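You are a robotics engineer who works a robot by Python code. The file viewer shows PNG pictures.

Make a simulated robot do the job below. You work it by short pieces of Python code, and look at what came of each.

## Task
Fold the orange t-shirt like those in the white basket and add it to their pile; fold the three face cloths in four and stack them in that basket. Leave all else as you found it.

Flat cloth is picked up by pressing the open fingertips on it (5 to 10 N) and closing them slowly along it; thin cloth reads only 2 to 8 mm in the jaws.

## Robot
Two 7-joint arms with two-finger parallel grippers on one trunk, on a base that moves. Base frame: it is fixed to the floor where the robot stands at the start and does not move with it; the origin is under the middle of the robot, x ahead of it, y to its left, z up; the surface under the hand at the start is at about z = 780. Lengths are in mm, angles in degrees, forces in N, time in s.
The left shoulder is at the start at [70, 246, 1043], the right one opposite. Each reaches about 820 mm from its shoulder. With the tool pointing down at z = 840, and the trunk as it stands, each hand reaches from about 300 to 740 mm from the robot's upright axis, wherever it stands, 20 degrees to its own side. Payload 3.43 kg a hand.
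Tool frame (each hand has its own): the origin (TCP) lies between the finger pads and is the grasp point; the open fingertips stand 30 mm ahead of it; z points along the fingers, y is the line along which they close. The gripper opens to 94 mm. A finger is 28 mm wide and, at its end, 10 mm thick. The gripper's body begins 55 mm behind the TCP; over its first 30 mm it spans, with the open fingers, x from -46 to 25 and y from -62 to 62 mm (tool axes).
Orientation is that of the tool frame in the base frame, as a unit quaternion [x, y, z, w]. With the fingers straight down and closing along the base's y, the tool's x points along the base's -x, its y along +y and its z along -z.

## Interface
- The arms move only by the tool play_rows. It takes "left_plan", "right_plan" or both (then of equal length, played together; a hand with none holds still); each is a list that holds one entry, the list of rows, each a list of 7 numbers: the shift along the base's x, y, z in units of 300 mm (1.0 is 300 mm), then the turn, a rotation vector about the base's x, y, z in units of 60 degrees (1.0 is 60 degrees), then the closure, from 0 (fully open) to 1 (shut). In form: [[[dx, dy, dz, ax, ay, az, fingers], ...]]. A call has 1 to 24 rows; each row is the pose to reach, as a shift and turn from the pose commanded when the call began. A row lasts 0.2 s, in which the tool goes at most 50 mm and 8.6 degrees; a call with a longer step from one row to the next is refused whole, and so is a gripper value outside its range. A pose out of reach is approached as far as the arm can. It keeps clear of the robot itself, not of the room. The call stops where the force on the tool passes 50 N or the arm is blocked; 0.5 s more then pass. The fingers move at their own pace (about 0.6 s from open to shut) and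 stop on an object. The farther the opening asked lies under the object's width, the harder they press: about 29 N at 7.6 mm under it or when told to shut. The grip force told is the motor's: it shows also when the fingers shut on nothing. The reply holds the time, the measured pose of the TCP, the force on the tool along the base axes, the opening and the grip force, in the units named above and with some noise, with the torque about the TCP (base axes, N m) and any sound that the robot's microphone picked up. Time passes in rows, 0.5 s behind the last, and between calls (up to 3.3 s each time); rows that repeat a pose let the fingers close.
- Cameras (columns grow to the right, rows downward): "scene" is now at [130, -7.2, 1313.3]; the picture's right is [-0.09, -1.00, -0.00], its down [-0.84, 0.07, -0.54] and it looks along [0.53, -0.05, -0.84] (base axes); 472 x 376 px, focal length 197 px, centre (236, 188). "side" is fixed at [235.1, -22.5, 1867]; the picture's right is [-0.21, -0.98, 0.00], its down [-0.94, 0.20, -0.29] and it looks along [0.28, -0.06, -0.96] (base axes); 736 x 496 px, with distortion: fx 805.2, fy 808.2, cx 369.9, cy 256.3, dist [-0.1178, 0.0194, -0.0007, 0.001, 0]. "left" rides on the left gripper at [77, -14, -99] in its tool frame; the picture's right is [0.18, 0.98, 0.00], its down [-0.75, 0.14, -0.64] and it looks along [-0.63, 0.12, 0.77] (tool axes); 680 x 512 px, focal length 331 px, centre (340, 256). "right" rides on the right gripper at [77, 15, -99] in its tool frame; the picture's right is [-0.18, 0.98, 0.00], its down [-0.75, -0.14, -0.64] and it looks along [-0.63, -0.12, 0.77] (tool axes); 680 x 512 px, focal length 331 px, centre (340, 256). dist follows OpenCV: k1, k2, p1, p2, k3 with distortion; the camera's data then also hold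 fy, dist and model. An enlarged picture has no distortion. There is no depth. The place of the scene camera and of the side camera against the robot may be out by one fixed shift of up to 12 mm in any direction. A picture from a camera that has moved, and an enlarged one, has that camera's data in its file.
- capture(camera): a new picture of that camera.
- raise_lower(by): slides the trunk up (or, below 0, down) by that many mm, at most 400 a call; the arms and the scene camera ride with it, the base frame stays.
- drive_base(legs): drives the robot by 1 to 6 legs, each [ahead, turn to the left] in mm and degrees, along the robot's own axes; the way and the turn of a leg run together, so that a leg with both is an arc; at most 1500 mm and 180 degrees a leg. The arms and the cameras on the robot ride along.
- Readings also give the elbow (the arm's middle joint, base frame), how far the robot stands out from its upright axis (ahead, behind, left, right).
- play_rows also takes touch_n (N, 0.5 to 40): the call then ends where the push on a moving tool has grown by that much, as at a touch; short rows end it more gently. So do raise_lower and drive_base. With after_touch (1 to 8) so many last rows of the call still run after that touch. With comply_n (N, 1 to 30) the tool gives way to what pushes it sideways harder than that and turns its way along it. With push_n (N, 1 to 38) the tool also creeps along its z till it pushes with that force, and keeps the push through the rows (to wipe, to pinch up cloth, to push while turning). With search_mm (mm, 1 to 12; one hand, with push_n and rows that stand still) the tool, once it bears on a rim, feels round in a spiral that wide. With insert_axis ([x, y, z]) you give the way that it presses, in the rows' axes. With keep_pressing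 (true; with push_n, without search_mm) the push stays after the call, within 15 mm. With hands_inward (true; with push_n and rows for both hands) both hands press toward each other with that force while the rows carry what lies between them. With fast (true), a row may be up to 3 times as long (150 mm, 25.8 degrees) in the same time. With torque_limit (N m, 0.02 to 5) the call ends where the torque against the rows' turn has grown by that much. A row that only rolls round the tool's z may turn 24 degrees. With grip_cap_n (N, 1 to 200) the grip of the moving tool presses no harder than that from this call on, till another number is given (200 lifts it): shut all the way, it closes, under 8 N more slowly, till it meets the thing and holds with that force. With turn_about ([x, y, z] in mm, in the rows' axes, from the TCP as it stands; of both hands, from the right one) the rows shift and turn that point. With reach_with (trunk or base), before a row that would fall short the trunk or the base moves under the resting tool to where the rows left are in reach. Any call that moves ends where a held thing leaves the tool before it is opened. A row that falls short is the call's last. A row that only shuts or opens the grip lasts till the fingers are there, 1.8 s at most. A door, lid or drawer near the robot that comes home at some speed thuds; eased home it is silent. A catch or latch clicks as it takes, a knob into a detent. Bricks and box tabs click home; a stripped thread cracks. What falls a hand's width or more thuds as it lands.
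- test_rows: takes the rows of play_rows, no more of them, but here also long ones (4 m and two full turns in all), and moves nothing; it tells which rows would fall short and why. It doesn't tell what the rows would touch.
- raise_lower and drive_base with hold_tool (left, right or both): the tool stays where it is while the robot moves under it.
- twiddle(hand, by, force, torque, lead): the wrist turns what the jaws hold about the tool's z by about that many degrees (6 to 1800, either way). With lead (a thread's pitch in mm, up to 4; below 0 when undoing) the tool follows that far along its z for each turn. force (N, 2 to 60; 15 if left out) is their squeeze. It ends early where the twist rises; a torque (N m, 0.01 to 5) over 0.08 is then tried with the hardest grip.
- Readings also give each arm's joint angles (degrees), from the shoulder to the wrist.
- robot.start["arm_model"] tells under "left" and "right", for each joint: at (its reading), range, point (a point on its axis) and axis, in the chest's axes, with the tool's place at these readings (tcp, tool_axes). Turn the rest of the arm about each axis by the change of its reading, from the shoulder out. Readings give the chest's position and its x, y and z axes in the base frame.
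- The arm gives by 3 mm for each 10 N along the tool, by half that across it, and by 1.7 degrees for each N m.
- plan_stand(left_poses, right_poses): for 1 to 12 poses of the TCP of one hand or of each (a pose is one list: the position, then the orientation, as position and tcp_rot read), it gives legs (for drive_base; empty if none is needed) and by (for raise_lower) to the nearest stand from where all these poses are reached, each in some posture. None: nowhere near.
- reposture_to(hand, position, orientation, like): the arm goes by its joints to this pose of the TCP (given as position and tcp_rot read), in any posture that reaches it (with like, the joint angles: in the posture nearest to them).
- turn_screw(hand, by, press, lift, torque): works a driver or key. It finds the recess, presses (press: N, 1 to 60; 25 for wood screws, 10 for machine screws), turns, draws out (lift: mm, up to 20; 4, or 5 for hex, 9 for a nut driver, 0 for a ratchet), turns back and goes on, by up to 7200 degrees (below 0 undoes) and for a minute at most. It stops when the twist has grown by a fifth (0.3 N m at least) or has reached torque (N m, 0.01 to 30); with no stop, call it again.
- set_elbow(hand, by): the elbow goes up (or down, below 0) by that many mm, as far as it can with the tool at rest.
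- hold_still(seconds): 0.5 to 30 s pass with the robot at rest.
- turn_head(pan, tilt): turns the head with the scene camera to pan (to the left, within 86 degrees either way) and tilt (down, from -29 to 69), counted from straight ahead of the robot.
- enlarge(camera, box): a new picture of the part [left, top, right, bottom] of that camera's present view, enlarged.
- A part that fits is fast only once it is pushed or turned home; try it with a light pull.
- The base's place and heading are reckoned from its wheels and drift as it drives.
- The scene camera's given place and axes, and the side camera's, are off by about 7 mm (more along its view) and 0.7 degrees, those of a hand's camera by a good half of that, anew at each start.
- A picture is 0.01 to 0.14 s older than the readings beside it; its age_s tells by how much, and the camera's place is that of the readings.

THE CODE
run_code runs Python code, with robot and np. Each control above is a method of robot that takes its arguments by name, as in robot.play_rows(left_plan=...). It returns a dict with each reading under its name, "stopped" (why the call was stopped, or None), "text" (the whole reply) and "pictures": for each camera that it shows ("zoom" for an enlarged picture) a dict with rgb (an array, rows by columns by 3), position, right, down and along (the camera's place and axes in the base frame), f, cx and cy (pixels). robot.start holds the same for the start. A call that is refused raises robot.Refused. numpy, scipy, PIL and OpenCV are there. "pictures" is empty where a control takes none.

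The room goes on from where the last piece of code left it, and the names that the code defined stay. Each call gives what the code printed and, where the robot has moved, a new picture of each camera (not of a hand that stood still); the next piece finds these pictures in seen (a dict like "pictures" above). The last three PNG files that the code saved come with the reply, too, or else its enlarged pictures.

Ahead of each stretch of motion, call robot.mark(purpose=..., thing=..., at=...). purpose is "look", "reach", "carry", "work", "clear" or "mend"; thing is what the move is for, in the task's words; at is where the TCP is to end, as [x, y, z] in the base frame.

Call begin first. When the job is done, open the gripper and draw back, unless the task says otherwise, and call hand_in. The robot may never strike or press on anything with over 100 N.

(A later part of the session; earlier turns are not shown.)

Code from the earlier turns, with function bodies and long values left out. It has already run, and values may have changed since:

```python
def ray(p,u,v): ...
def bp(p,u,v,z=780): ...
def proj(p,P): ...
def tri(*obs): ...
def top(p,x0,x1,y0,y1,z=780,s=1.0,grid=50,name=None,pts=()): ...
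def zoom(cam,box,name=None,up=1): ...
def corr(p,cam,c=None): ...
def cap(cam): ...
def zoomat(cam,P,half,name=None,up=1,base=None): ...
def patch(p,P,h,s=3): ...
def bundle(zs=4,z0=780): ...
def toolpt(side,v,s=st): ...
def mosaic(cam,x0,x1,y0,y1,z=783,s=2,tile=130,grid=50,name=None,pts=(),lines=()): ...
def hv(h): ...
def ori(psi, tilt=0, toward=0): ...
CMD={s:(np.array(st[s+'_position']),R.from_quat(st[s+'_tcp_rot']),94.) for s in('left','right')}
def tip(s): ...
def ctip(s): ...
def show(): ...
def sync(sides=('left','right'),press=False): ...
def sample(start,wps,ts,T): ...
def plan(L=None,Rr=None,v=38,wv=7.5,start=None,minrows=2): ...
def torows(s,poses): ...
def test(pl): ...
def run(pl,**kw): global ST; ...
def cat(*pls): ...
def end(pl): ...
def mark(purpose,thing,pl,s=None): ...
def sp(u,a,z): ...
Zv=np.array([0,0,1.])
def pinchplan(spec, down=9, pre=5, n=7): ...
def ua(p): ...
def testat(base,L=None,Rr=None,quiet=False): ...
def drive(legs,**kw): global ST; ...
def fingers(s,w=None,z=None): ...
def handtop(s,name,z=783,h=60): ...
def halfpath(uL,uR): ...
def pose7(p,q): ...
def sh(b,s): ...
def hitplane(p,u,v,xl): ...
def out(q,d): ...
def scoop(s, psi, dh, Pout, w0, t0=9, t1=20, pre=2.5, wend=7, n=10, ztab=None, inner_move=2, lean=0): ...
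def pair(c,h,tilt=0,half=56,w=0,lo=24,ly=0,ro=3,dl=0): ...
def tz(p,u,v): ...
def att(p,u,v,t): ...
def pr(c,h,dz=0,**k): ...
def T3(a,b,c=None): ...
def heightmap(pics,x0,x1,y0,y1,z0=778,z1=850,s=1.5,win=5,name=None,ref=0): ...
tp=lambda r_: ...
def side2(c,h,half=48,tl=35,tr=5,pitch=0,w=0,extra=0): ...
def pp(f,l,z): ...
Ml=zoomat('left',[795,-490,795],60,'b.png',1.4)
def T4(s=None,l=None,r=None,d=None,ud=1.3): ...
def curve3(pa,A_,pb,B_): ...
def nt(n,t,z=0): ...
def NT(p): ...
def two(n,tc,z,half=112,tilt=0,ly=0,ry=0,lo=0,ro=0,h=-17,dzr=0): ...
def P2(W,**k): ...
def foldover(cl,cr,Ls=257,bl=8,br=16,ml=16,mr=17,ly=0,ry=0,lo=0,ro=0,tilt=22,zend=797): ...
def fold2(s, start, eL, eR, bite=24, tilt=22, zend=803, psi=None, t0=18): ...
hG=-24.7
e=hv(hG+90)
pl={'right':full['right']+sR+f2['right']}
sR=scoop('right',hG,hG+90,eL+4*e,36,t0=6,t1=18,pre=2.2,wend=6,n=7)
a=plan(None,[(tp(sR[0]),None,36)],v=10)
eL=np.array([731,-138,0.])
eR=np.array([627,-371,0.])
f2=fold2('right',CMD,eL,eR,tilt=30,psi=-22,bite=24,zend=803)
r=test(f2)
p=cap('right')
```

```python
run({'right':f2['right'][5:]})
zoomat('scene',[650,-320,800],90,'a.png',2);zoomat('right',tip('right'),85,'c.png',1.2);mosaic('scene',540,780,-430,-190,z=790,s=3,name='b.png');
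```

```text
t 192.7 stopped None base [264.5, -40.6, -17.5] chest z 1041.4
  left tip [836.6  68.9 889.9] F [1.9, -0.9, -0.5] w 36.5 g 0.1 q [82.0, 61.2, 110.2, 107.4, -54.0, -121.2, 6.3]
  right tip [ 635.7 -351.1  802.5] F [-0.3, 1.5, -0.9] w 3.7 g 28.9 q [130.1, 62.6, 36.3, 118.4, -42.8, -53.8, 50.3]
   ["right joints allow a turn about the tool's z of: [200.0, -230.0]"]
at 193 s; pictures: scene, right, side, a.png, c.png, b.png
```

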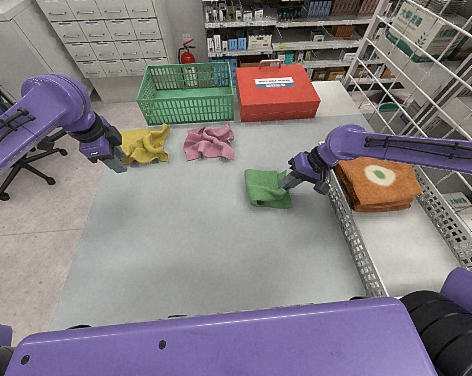

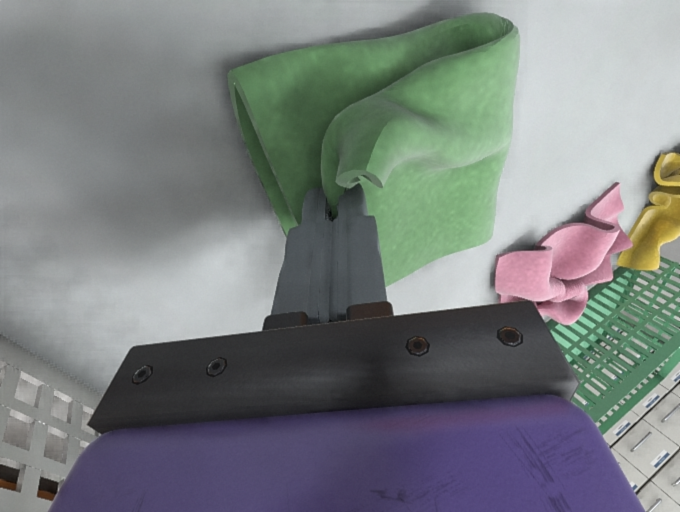

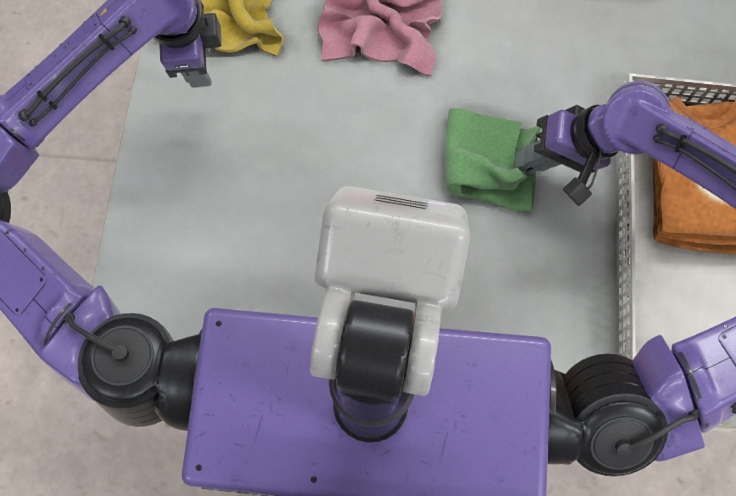

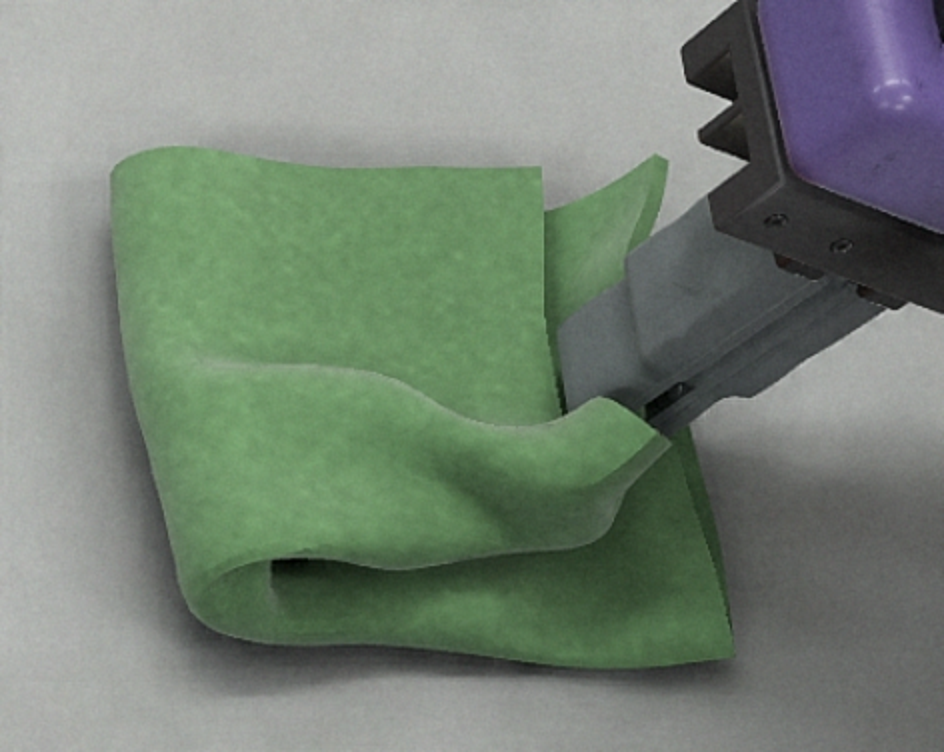

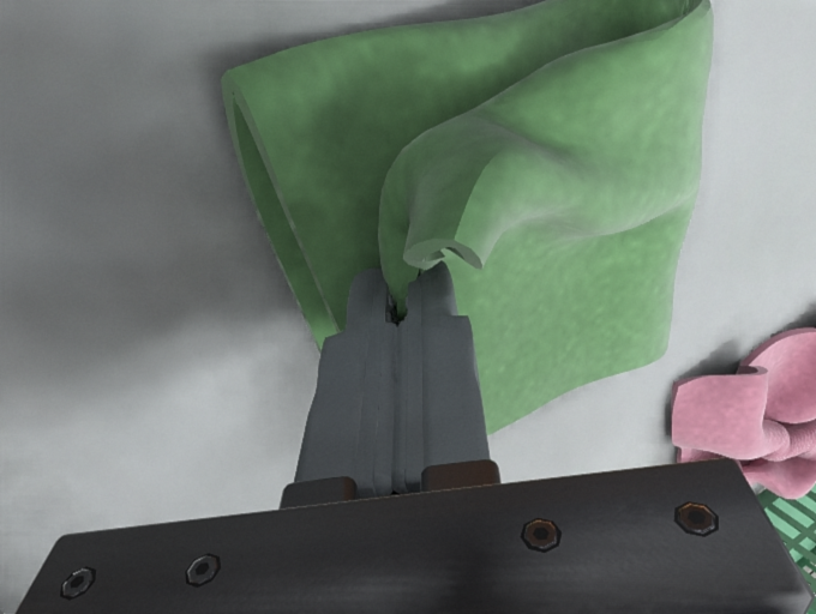

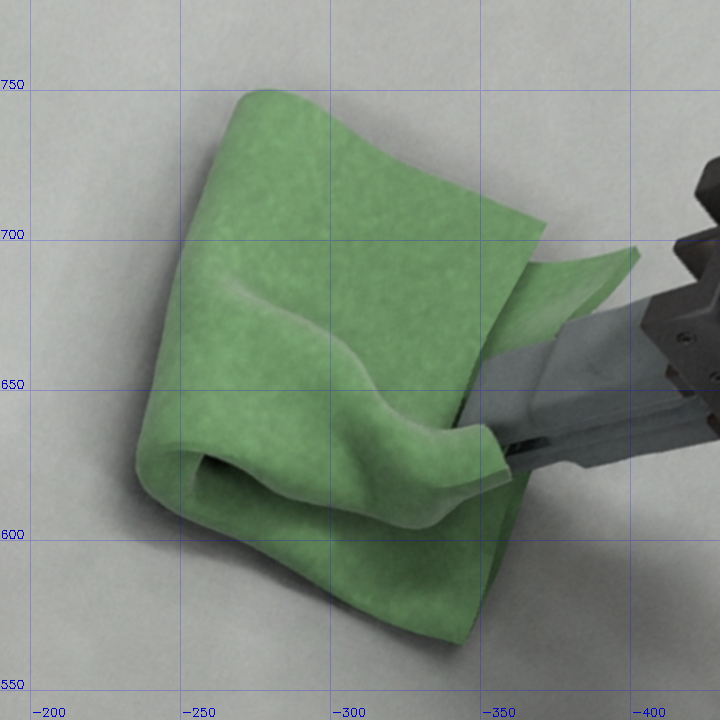

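```python
import inspect
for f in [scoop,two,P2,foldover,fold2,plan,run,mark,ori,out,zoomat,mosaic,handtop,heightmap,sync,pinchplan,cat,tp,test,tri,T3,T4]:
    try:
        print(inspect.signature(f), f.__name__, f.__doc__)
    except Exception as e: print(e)
show()
print(tip('right'),tip('left'))
zoomat('side',(660,-320,790),190,'a.png',3)
zoomat('scene',(660,-320,790),190,'b.png',3)
from PIL import Image
p=cap('right'); Image.fromarray(p['rgb']).save('c.png')
```

```text
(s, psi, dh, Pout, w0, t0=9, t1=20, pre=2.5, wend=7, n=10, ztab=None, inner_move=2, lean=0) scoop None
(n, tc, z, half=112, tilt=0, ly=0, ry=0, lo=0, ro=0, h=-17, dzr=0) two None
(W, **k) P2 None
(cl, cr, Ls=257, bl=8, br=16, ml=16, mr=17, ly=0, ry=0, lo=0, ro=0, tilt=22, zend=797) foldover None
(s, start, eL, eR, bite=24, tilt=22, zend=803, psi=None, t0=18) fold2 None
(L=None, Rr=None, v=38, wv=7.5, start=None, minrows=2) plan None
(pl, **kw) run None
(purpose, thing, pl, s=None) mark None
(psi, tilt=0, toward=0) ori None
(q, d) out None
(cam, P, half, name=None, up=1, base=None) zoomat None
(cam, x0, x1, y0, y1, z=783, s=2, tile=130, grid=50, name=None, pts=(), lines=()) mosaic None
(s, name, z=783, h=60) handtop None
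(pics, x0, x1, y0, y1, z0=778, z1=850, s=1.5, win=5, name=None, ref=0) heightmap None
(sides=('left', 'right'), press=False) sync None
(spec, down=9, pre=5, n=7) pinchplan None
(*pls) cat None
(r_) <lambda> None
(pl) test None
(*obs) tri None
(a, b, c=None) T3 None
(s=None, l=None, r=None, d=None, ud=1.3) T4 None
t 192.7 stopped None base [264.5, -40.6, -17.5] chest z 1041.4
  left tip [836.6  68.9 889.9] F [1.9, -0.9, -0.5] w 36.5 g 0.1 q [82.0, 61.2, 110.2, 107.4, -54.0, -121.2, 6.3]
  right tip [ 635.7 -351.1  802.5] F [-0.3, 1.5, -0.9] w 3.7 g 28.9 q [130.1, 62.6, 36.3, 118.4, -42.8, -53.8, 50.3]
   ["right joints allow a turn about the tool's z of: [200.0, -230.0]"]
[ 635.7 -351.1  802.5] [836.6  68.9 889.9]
at 193 s; pictures: b.png, c.png
```

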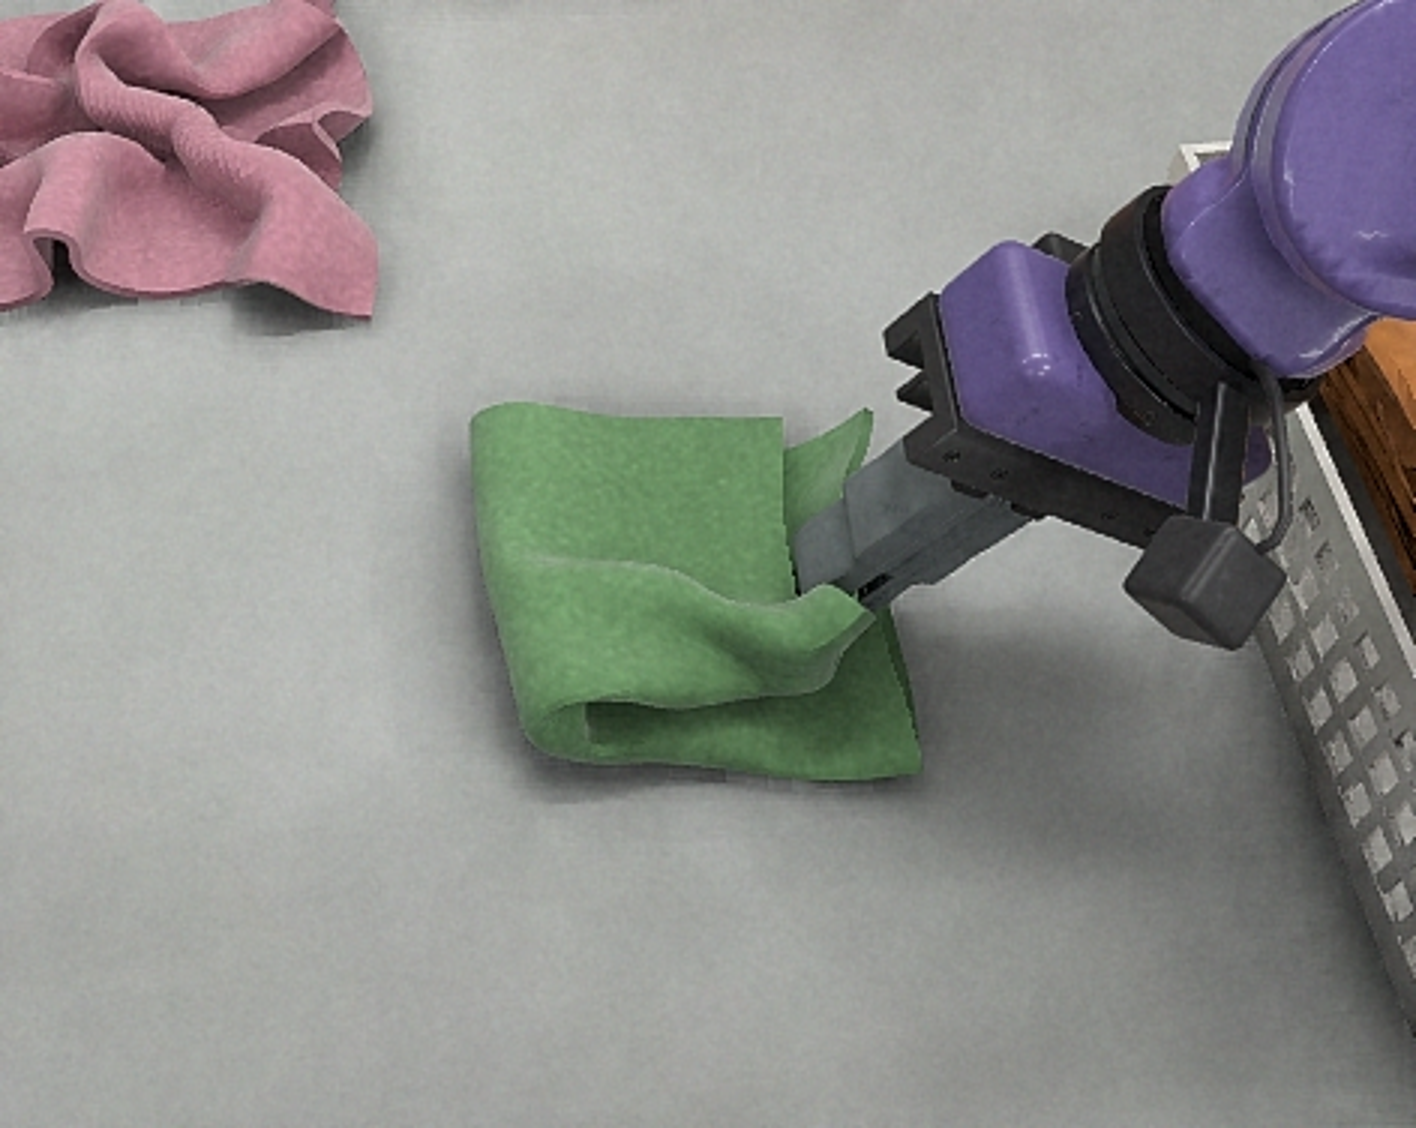

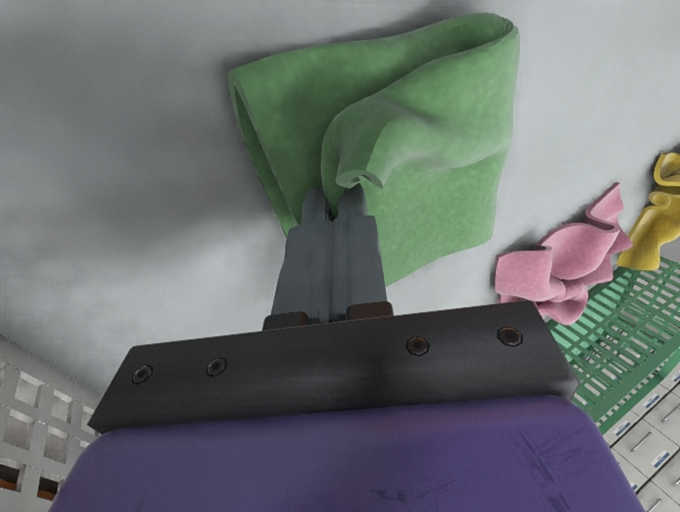

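```python
Md=zoomat('side',(660,-320,790),130,'a.png',1)
Ms=zoomat('scene',(660,-320,790),130,'b.png',2)
Mr=zoom('right',[200,0,540,300],'c.png',1.4)
```

```text
at 193 s; pictures: a.png, b.png, c.png
```

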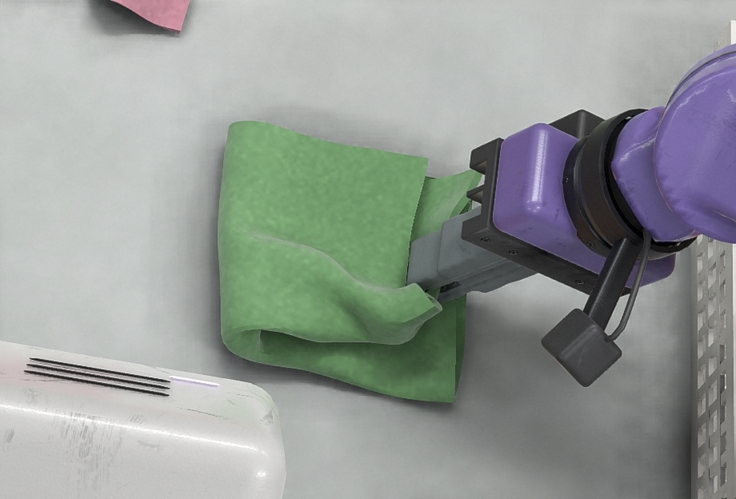

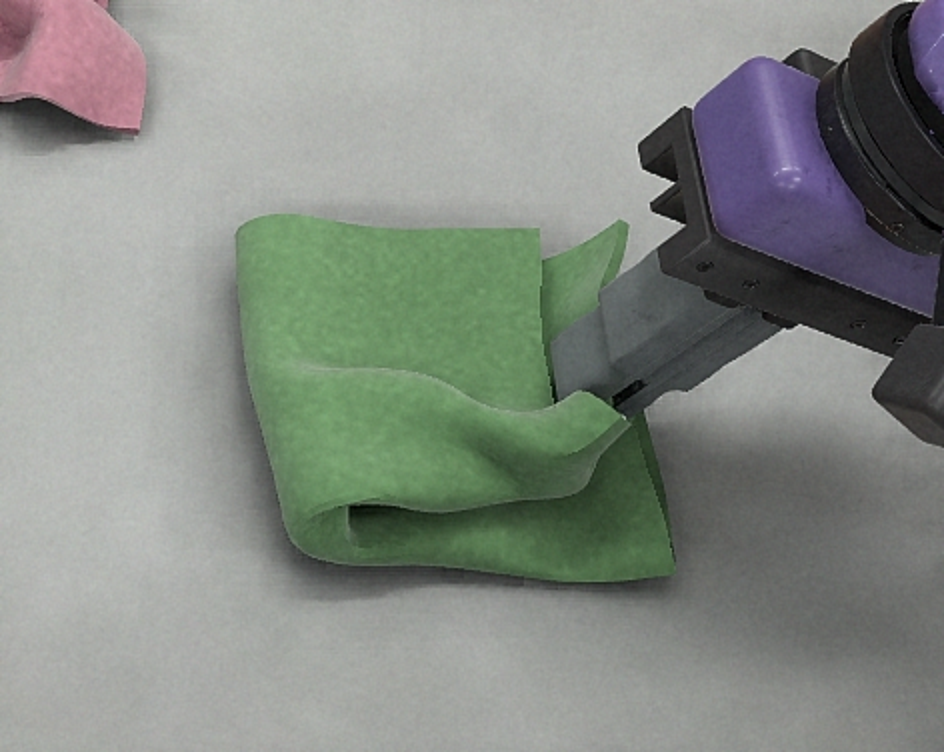

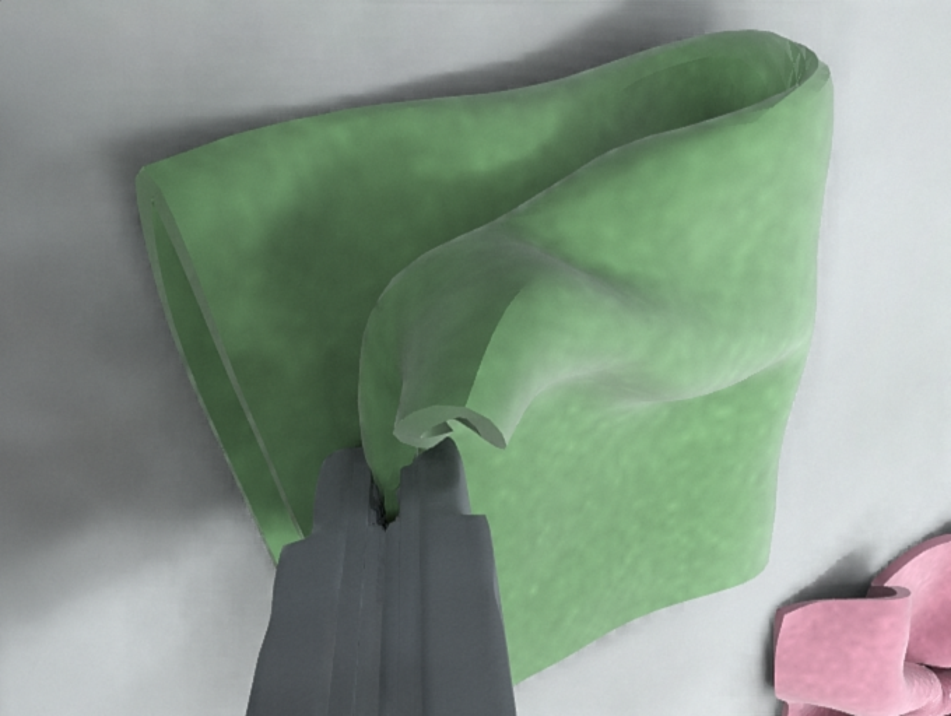

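```python
Md=zoomat('side',(660,-320,790),130,None,1)
def T5(s=None,d=None,r=None,l=None,us=2,ud=1,ur=1.4):
    o=[]
    if s is not None:o.append((Ms,s[0]/us,s[1]/us))
    if d is not None:o.append((Md,d[0]/ud,d[1]/ud))
    if r is not None:o.append((Mr,r[0]/ur,r[1]/ur))
    if l is not None:o.append((Ml,l[0]/ur,l[1]/ur))
    return tri(*o)
print('corner',T5((626,418),(438,305),(420,410)))
print('lower near right',T5((674,572),(455,402),(142,170)))
print('top far',T5((540,229),(429,158)))
print('inner far',T5((625,222),(477,170)))
print('fold far',T5((240,228),(231,125),(768,565)))
print('fold near',T5((295,545),(228,345),(815,55)))
print('upper near edge',T5((580,490),(405,343),(400,272)))
pics=[Md,Ms,Mr]
H=heightmap(pics,540,780,-420,-210,z0=778,z1=850,name='a.png')
```

```text
corner (array([ 611.1, -344. ,  819.7]), [2.2, 2.1, 1.4])
lower near right (array([ 571.8, -349.9,  776.9]), [1.8, 0.9, 1.3])
top far (array([ 701.4, -367.1,  798.7]), [1.7, 1.7])
inner far (array([ 677.9, -382. ,  823.9]), [2.1, 2.1])
fold far (array([ 749.4, -272.3,  793.7]), [3.1, 5.1, 7.8])
fold near (array([ 624.5, -235.8,  795.1]), [4.2, 2.6, 6.8])
upper near edge (array([ 603.6, -328.1,  795.9]), [2.1, 1.6, 2.1])
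at 193 s; pictures: a.png
```

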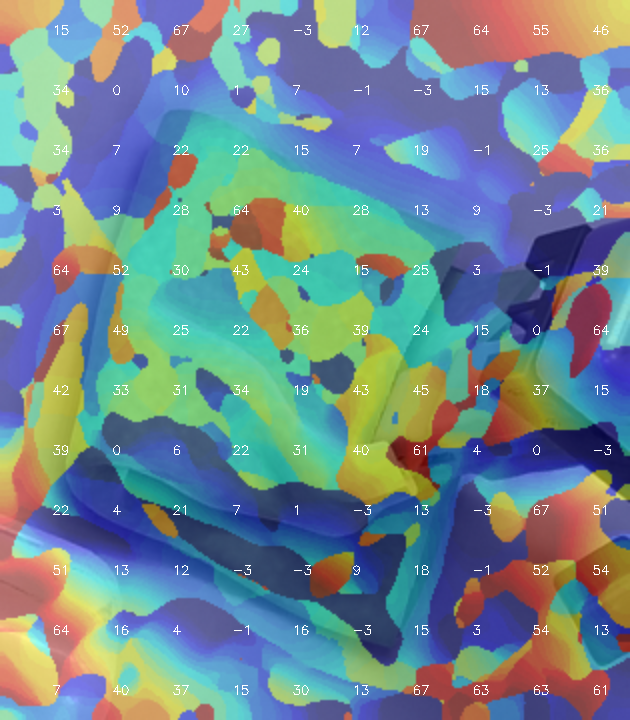

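```python
t0=ctip('right'); o=hv(-112); nr=hv(158)
R=[(t0+4*o+3*nr,None,None),
   (t0+10*o+6*nr+2*Zv,ori(-22,24,68),20),
   (t0+34*o+42*nr+2*Zv,ori(-22,12,68),20),
   (t0+42*o+66*nr+30*Zv,ori(-22,8,68),20),
   (t0+44*o+66*nr+70*Zv,ori(-22,8,68),24)]
pl=plan(None,R,v=16)
r=test(pl); print(r['text'][:200]); mark('clear','green face cloth',pl); run(pl)
Md=zoomat('side',(660,-320,790),130,'a.png',1)
Ms=zoomat('scene',(660,-320,790),130,'b.png',2)
Mr=zoom('right',[150,0,600,340],'c.png',1.4)
```

```text
Traceback (most recent call last):
  File "code79", line 7, in <module>
    pl=plan(None,R,v=16)
  File "code9", line 40, in plan
    T=cost(T,T);ts=np.linspace(0,T[-1],400);c=cost(ts,T)
  File "code9", line 37, in cost
    p,q,ww=sample(start[s],w,ts,T)
           ~~~~~~^^^^^^^^^^^^^^^^^
  File "code9", line 28, in sample
    pp=PchipInterpolator(T,np.array(P))(ts);qq=Slerp(T,R.concatenate(Q))(ts);ww=np.interp(ts,T,Wd)
                                                       ^^^^^^^^^^^^^
AttributeError: 'list' object has no attribute 'concatenate'
at 193 s; pictures: none, as the robot has not moved
```

```python
W=R
from scipy.spatial.transform import Rotation as R
pl=plan(None,W,v=16)
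r=test(pl); print(r['text'][:200]); mark('clear','green face cloth',pl); run(pl)
Md=zoomat('side',(660,-320,790),130,'a.png',1)
Ms=zoomat('scene',(660,-320,790),130,'b.png',2)
Mr=zoom('right',[150,0,600,340],'c.png',1.4)
```

```text
11 rows: every row is in reach
every row is in reach
t 195.4 stopped None base [264.5, -40.6, -17.5] chest z 1041.7
  left tip [836.5  68.9 889.9] F [1.0, 0.1, -0.2] w 36.5 g 0.0 q [81.9, 61.2, 110.2, 107.4, -54.1, -121.1, 6.3]
  right tip [ 557.6 -367.3  872. ] F [-0.7, 0.7, -0.7] w 22.7 g 0.1 q [158.5, 58.7, 26.0, 131.9, -40.0, -77.9, 76.0]
   ["right joints allow a turn about the tool's z of: [120.0, -260.0]"]
at 195 s; pictures: scene, right, side, a.png, b.png, c.png
```

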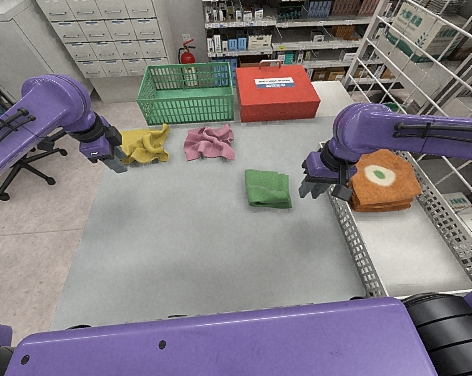

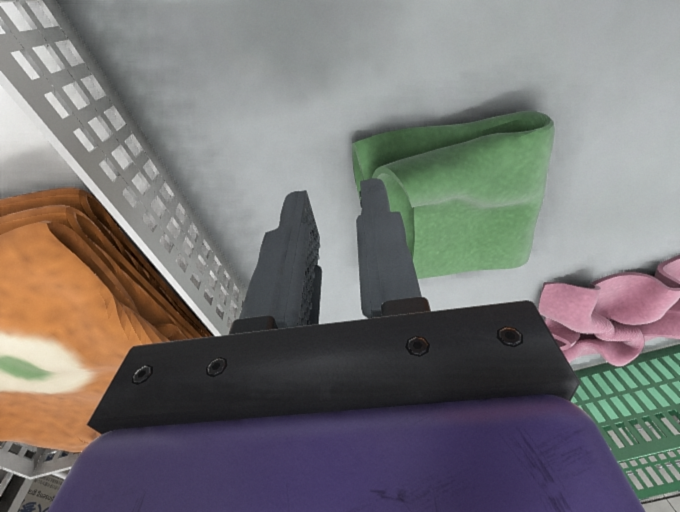

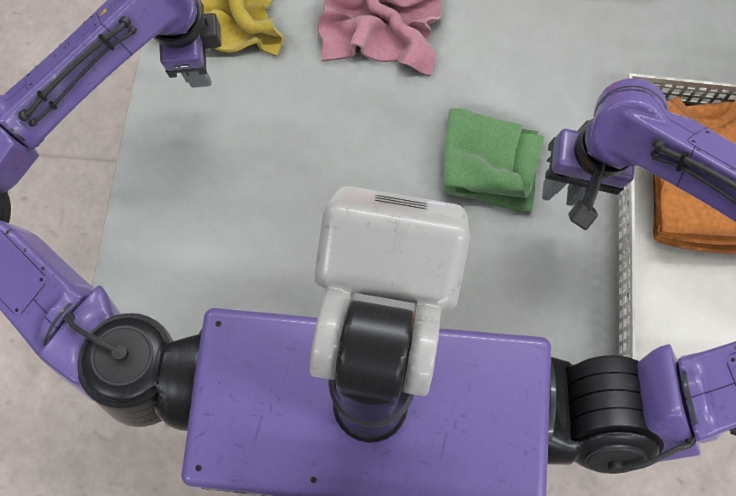

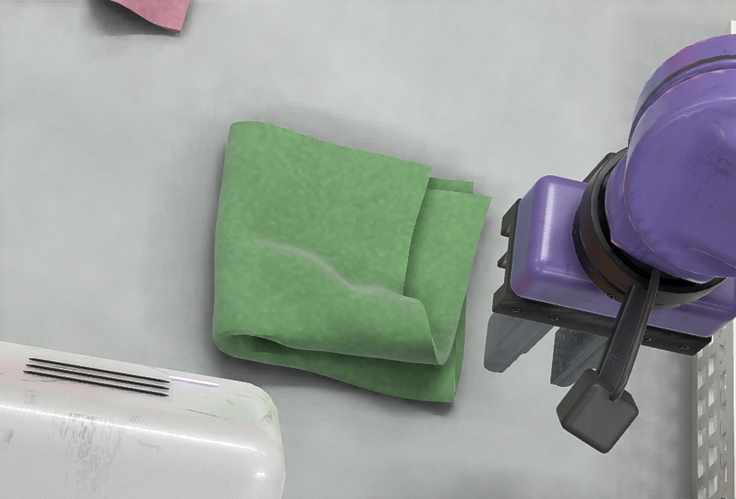

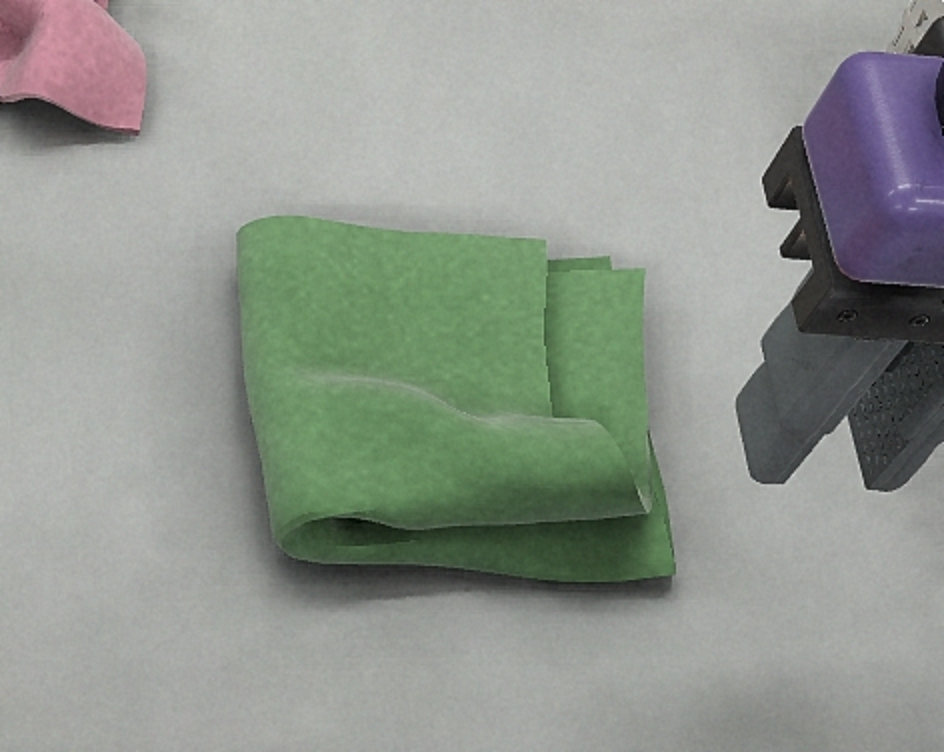

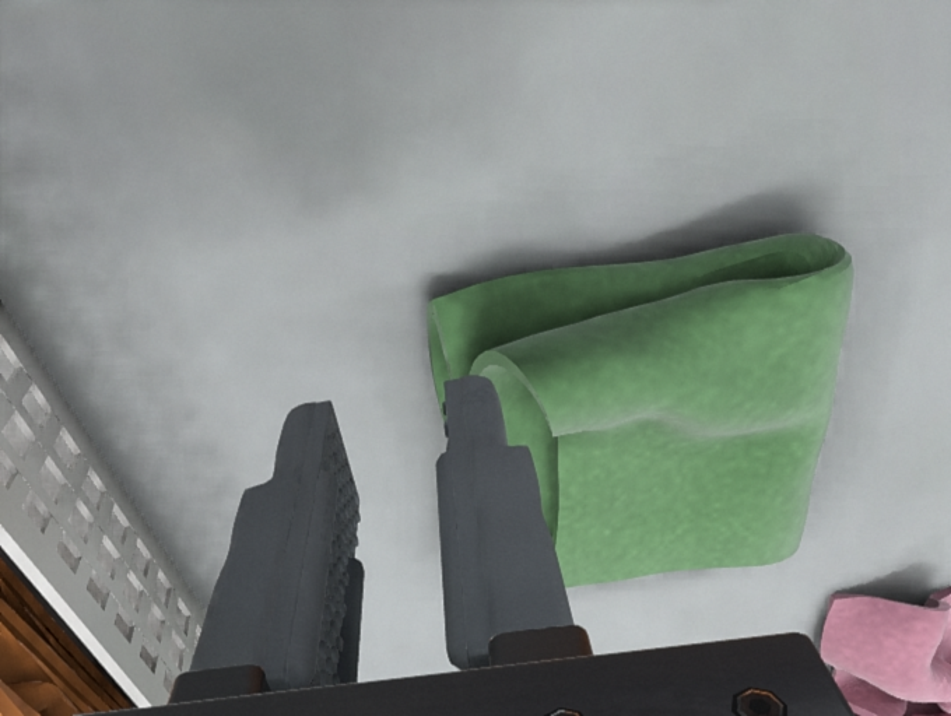

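```python
print('crest',T5((600,422),(420,298)))
print('crest3',T5((600,422),(420,298),(552,435)))
print('fold corner',T5((648,512),(440,365),(478,358)))
print('lower near right',T5((674,572),(455,402),(432,300)))
print('top far',T5((545,240),(431,166)))
print('inner far',T5((645,268),(490,197)))
print('lower far',T5((610,257),(473,182)))
print('crest mid',T5((400,382),(300,252)))
mosaic('side',540,780,-430,-210,z=795,s=3,grid=20,name='a.png');
```

```text
crest (array([ 612.7, -333.8,  823.8]), [3.4, 3.4])
crest3 (array([ 618.8, -339.7,  811.2]), [3.8, 3.8, 2.4])
fold corner (array([ 590.2, -346.7,  790.7]), [2.5, 3.9, 3.8])
lower near right (array([ 573. , -351.5,  774.1]), [1.8, 1.7, 1.9])
top far (array([ 697.2, -367.2,  797.5]), [1.6, 1.6])
inner far (array([ 671.6, -392.5,  799.9]), [1.9, 1.9])
lower far (array([ 686.8, -389.7,  788.8]), [1.9, 1.9])
crest mid (array([ 651.1, -281. ,  823. ]), [3.6, 3.6])
at 195 s; pictures: a.png
```

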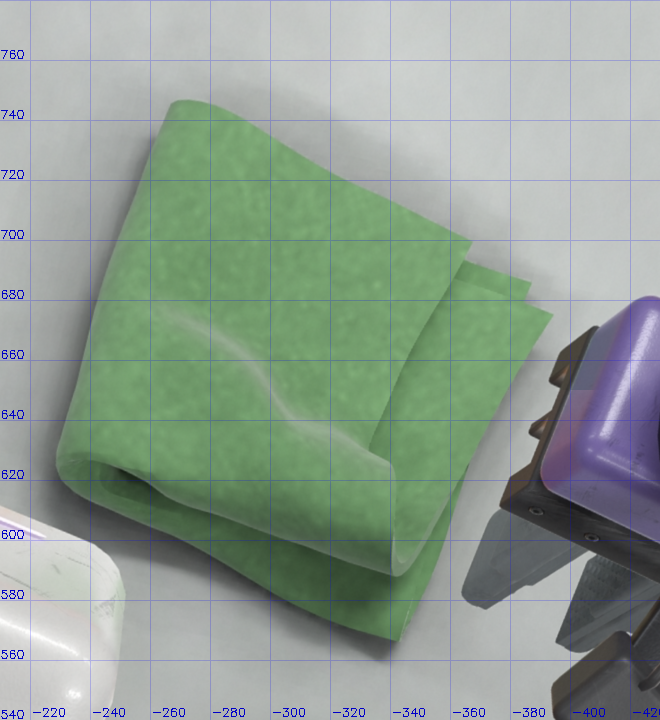

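```python
P=np.array([684,-337,0.])
q=ori(-22,0,68)
pl=plan(None,[(np.array([640,-348,858.]),ori(-22,3,68),4),(P+820*Zv,q,0),(P+799*Zv,q,0)],v=30)
r=test(pl); print(r['text'][:80]); mark('mend','green face cloth',pl); run(pl)
pl=plan(None,[(P+786*Zv,q,0)],v=2.2)
run(pl,touch_n=3)
Ms=zoomat('scene',(660,-320,790),130,'b.png',2)
```

```text
8 rows: every row is in reach
every row is in reach
t 197.4 stopped None base [264.5, -40.6, -17.5] chest z 1041.4
  left tip [836.7  69.  889.8] F [1.0, -0.2, 0.1] w 36.5 g 0.2 q [82.0, 61.2, 110.2, 107.4, -54.0, -121.2, 6.4]
  right tip [ 683.2 -338.7  798.2] F [0.3, 0.3, 1.4] w 0.0 g 22.3 q [129.1, 28.2, 38.4, 104.7, -40.7, -66.6, 73.9]
   ["right joints allow a turn about the tool's z of: [150.0, -270.0]"]
t 199.1 stopped stopped in row 6 (right hand): the force on the tool changed by as much as was asked; the commanded pose now lies on the row's line, as far along as the tool got base [264.5, -40.6, -17.5] chest z 1041.4
  left tip [836.4  69.1 889.8] F [1.0, 0.0, -0.1] w 36.5 g 0.1 q [82.0, 61.2, 110.2, 107.4, -54.0, -121.2, 6.4]
  right tip [ 683.5 -338.9  794.9] F [-0.3, 0.3, 2.9] w 0.0 g 22.4 q [128.8, 27.9, 38.1, 104.5, -40.9, -66.0, 73.6]
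   ["right joints allow a turn about the tool's z of: [150.0, -270.0]", "stopped in row 6 (right hand): the force on the tool changed by as much as was asked; the commanded pose now lies on the row's line, as far along as the tool got"]
at 199 s; pictures: scene, right, side, b.png
```

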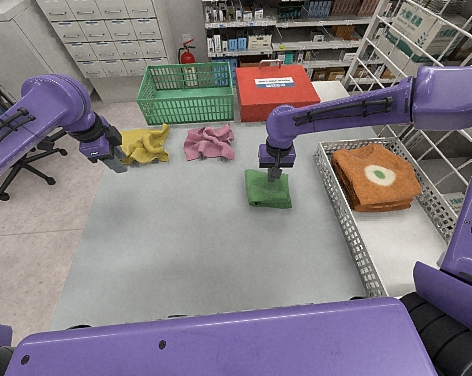

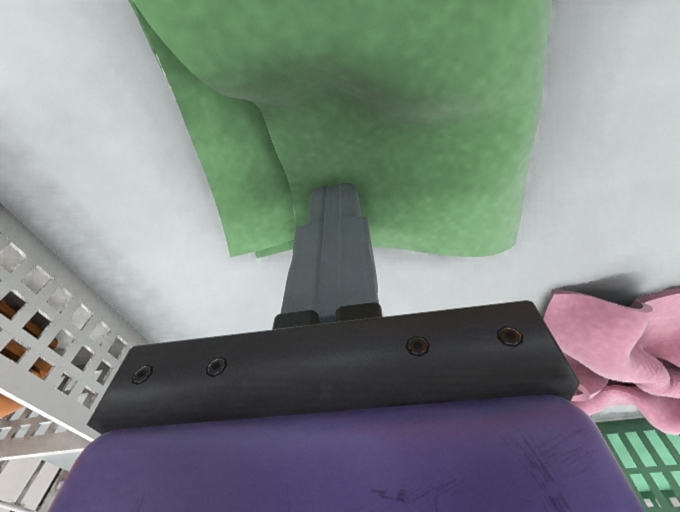

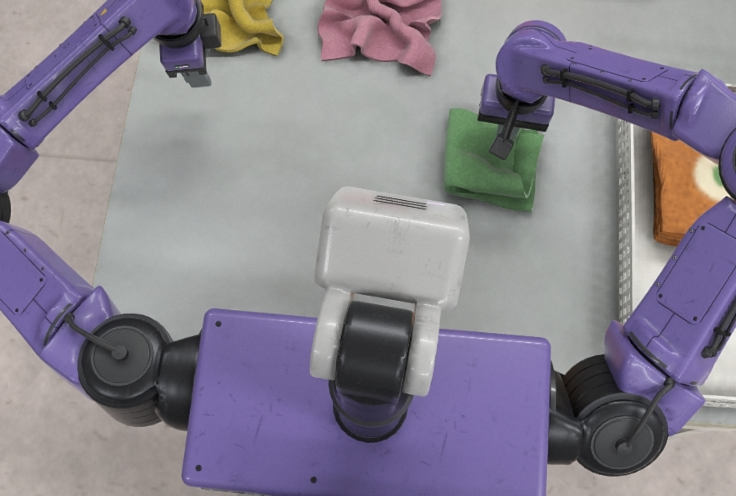

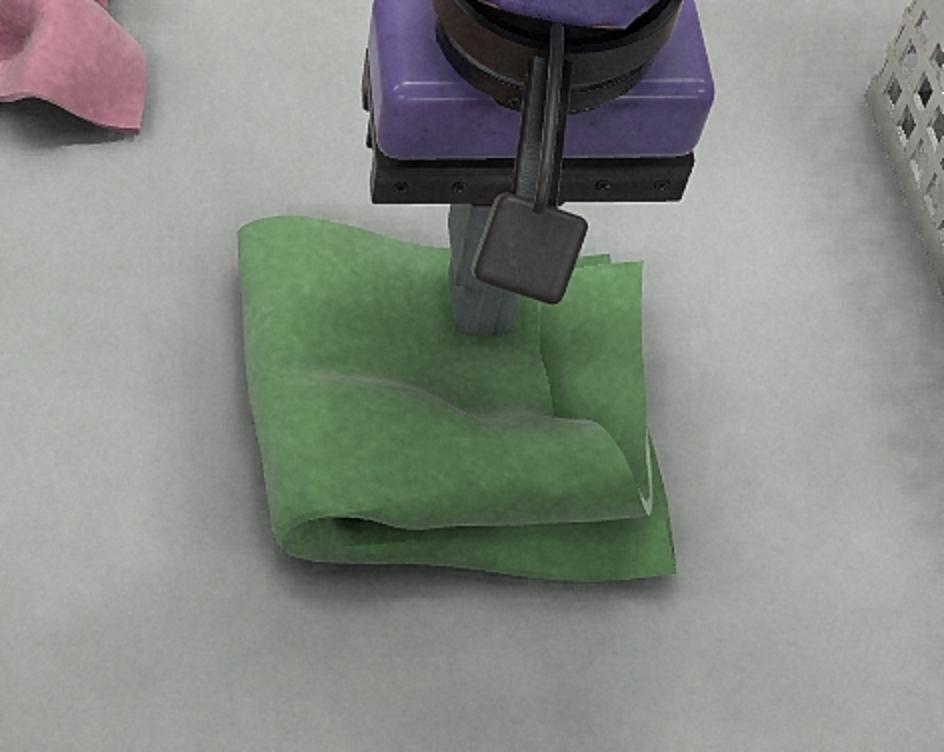

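```python
print(ctip('right'),tip('right'))
t0=ctip('right')
pl=plan(None,[(t0+23*hv(-116)+0.4*Zv,None,0)],v=7)
run(pl)
Ms=zoomat('scene',(660,-320,790),130,'b.png',2)
```

```text
[ 683.5 -338.9  794. ] [ 683.5 -338.9  794.9]
t 200.6 stopped None base [264.5, -40.6, -17.5] chest z 1041.4
  left tip [836.6  69.5 889.8] F [1.1, 0.0, 0.1] w 36.5 g 0.1 q [82.0, 61.2, 110.2, 107.4, -54.0, -121.2, 6.4]
  right tip [ 674.2 -357.8  795.6] F [0.7, 2.9, 2.5] w 0.0 g 22.5 q [130.5, 31.1, 36.0, 106.3, -41.9, -65.7, 71.6]
   ["right joints allow a turn about the tool's z of: [160.0, -270.0]"]
at 201 s; pictures: scene, right, side, b.png
```

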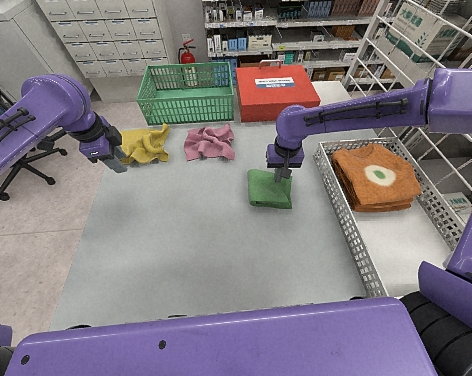

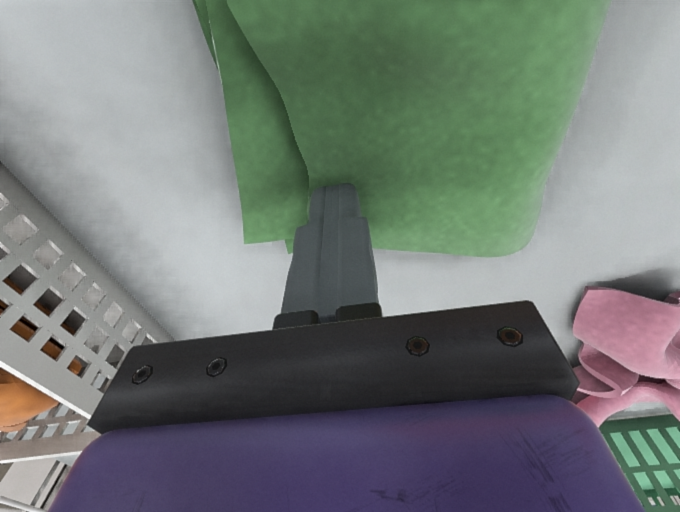

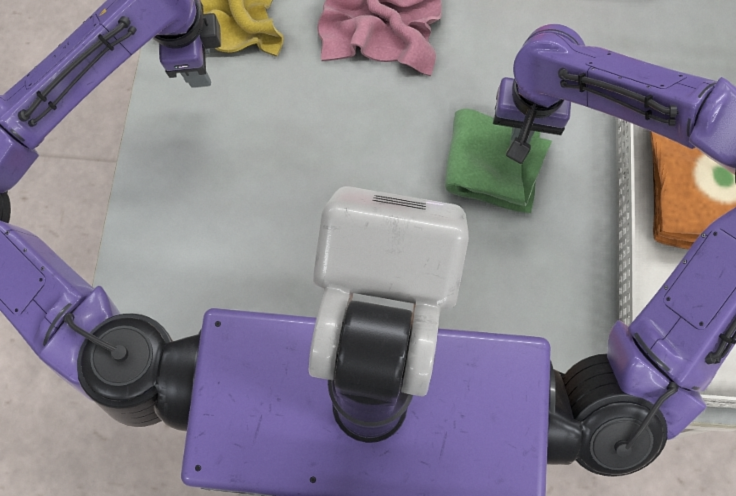

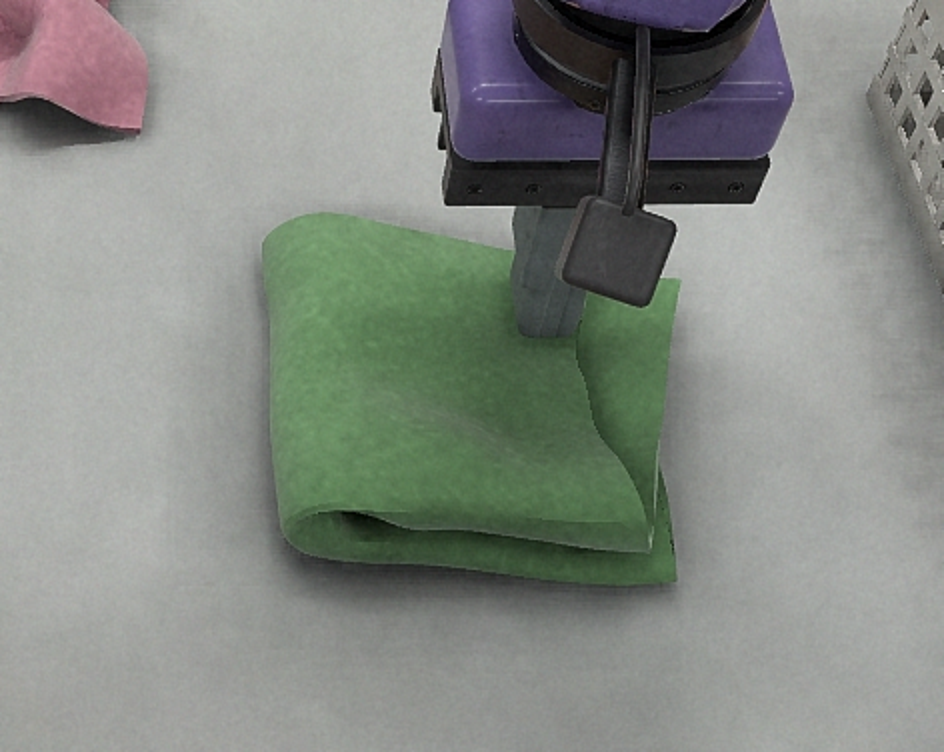

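```python
print(type(pl),pl.keys() if hasattr(pl,'keys') else len(pl)); print(pl['right'][0] if hasattr(pl,'keys') else pl[0])
A=bp(Ms,262/2,245/2,793);B=bp(Ms,280/2,525/2,793);print(A,B)
hf=np.degrees(np.arctan2(*(A-B)[1::-1]));print(hf)
mid=(A+B)/2; d=hv(hf+90)
t0=ctip('right')
pre=mid-10*d; pre[2]=835
pl=plan(None,[(t0+22*Zv,None,0),((t0+pre)/2+28*Zv,ori(hf,5,hf-90),40),(pre,ori(hf,11,hf-90),60)],v=30)
r=test(pl); print(r['text'][:80]); mark('reach','green face cloth',pl); run(pl)
Md=zoomat('side',(660,-320,790),130,'a.png',1)
Ms=zoomat('scene',(660,-320,790),130,'b.png',2)
handtop('right','c.png',793,90)
```

```text
<class 'dict'> dict_keys(['right'])
(array([ 682.7, -340.6,  824.1]), Rotation.from_matrix(array([[-0.9,  0.4, -0. ],
                            [ 0.4,  0.9, -0. ],
                            [ 0. , -0. , -1. ]])), 0.0)
[ 736.2 -274.9  793. ] [ 629.5 -233.   793. ]
-21.436069571156985
7 rows: every row is in reach
every row is in reach
t 202.5 stopped None base [264.5, -40.6, -17.5] chest z 1041.5
  left tip [836.7  69.  889.9] F [0.6, -0.8, 0.5] w 36.5 g 0.0 q [82.0, 61.2, 110.1, 107.4, -54.0, -121.2, 6.4]
  right tip [ 678.8 -263.3  835.2] F [0.4, -0.4, -0.1] w 59.5 g 0.1 q [133.7, 10.2, 42.8, 101.2, -29.0, -76.6, 85.4]
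   ["right joints allow a turn about the tool's z of: [110.0, -320.0]"]
at 203 s; pictures: scene, right, side, a.png, b.png, c.png
```

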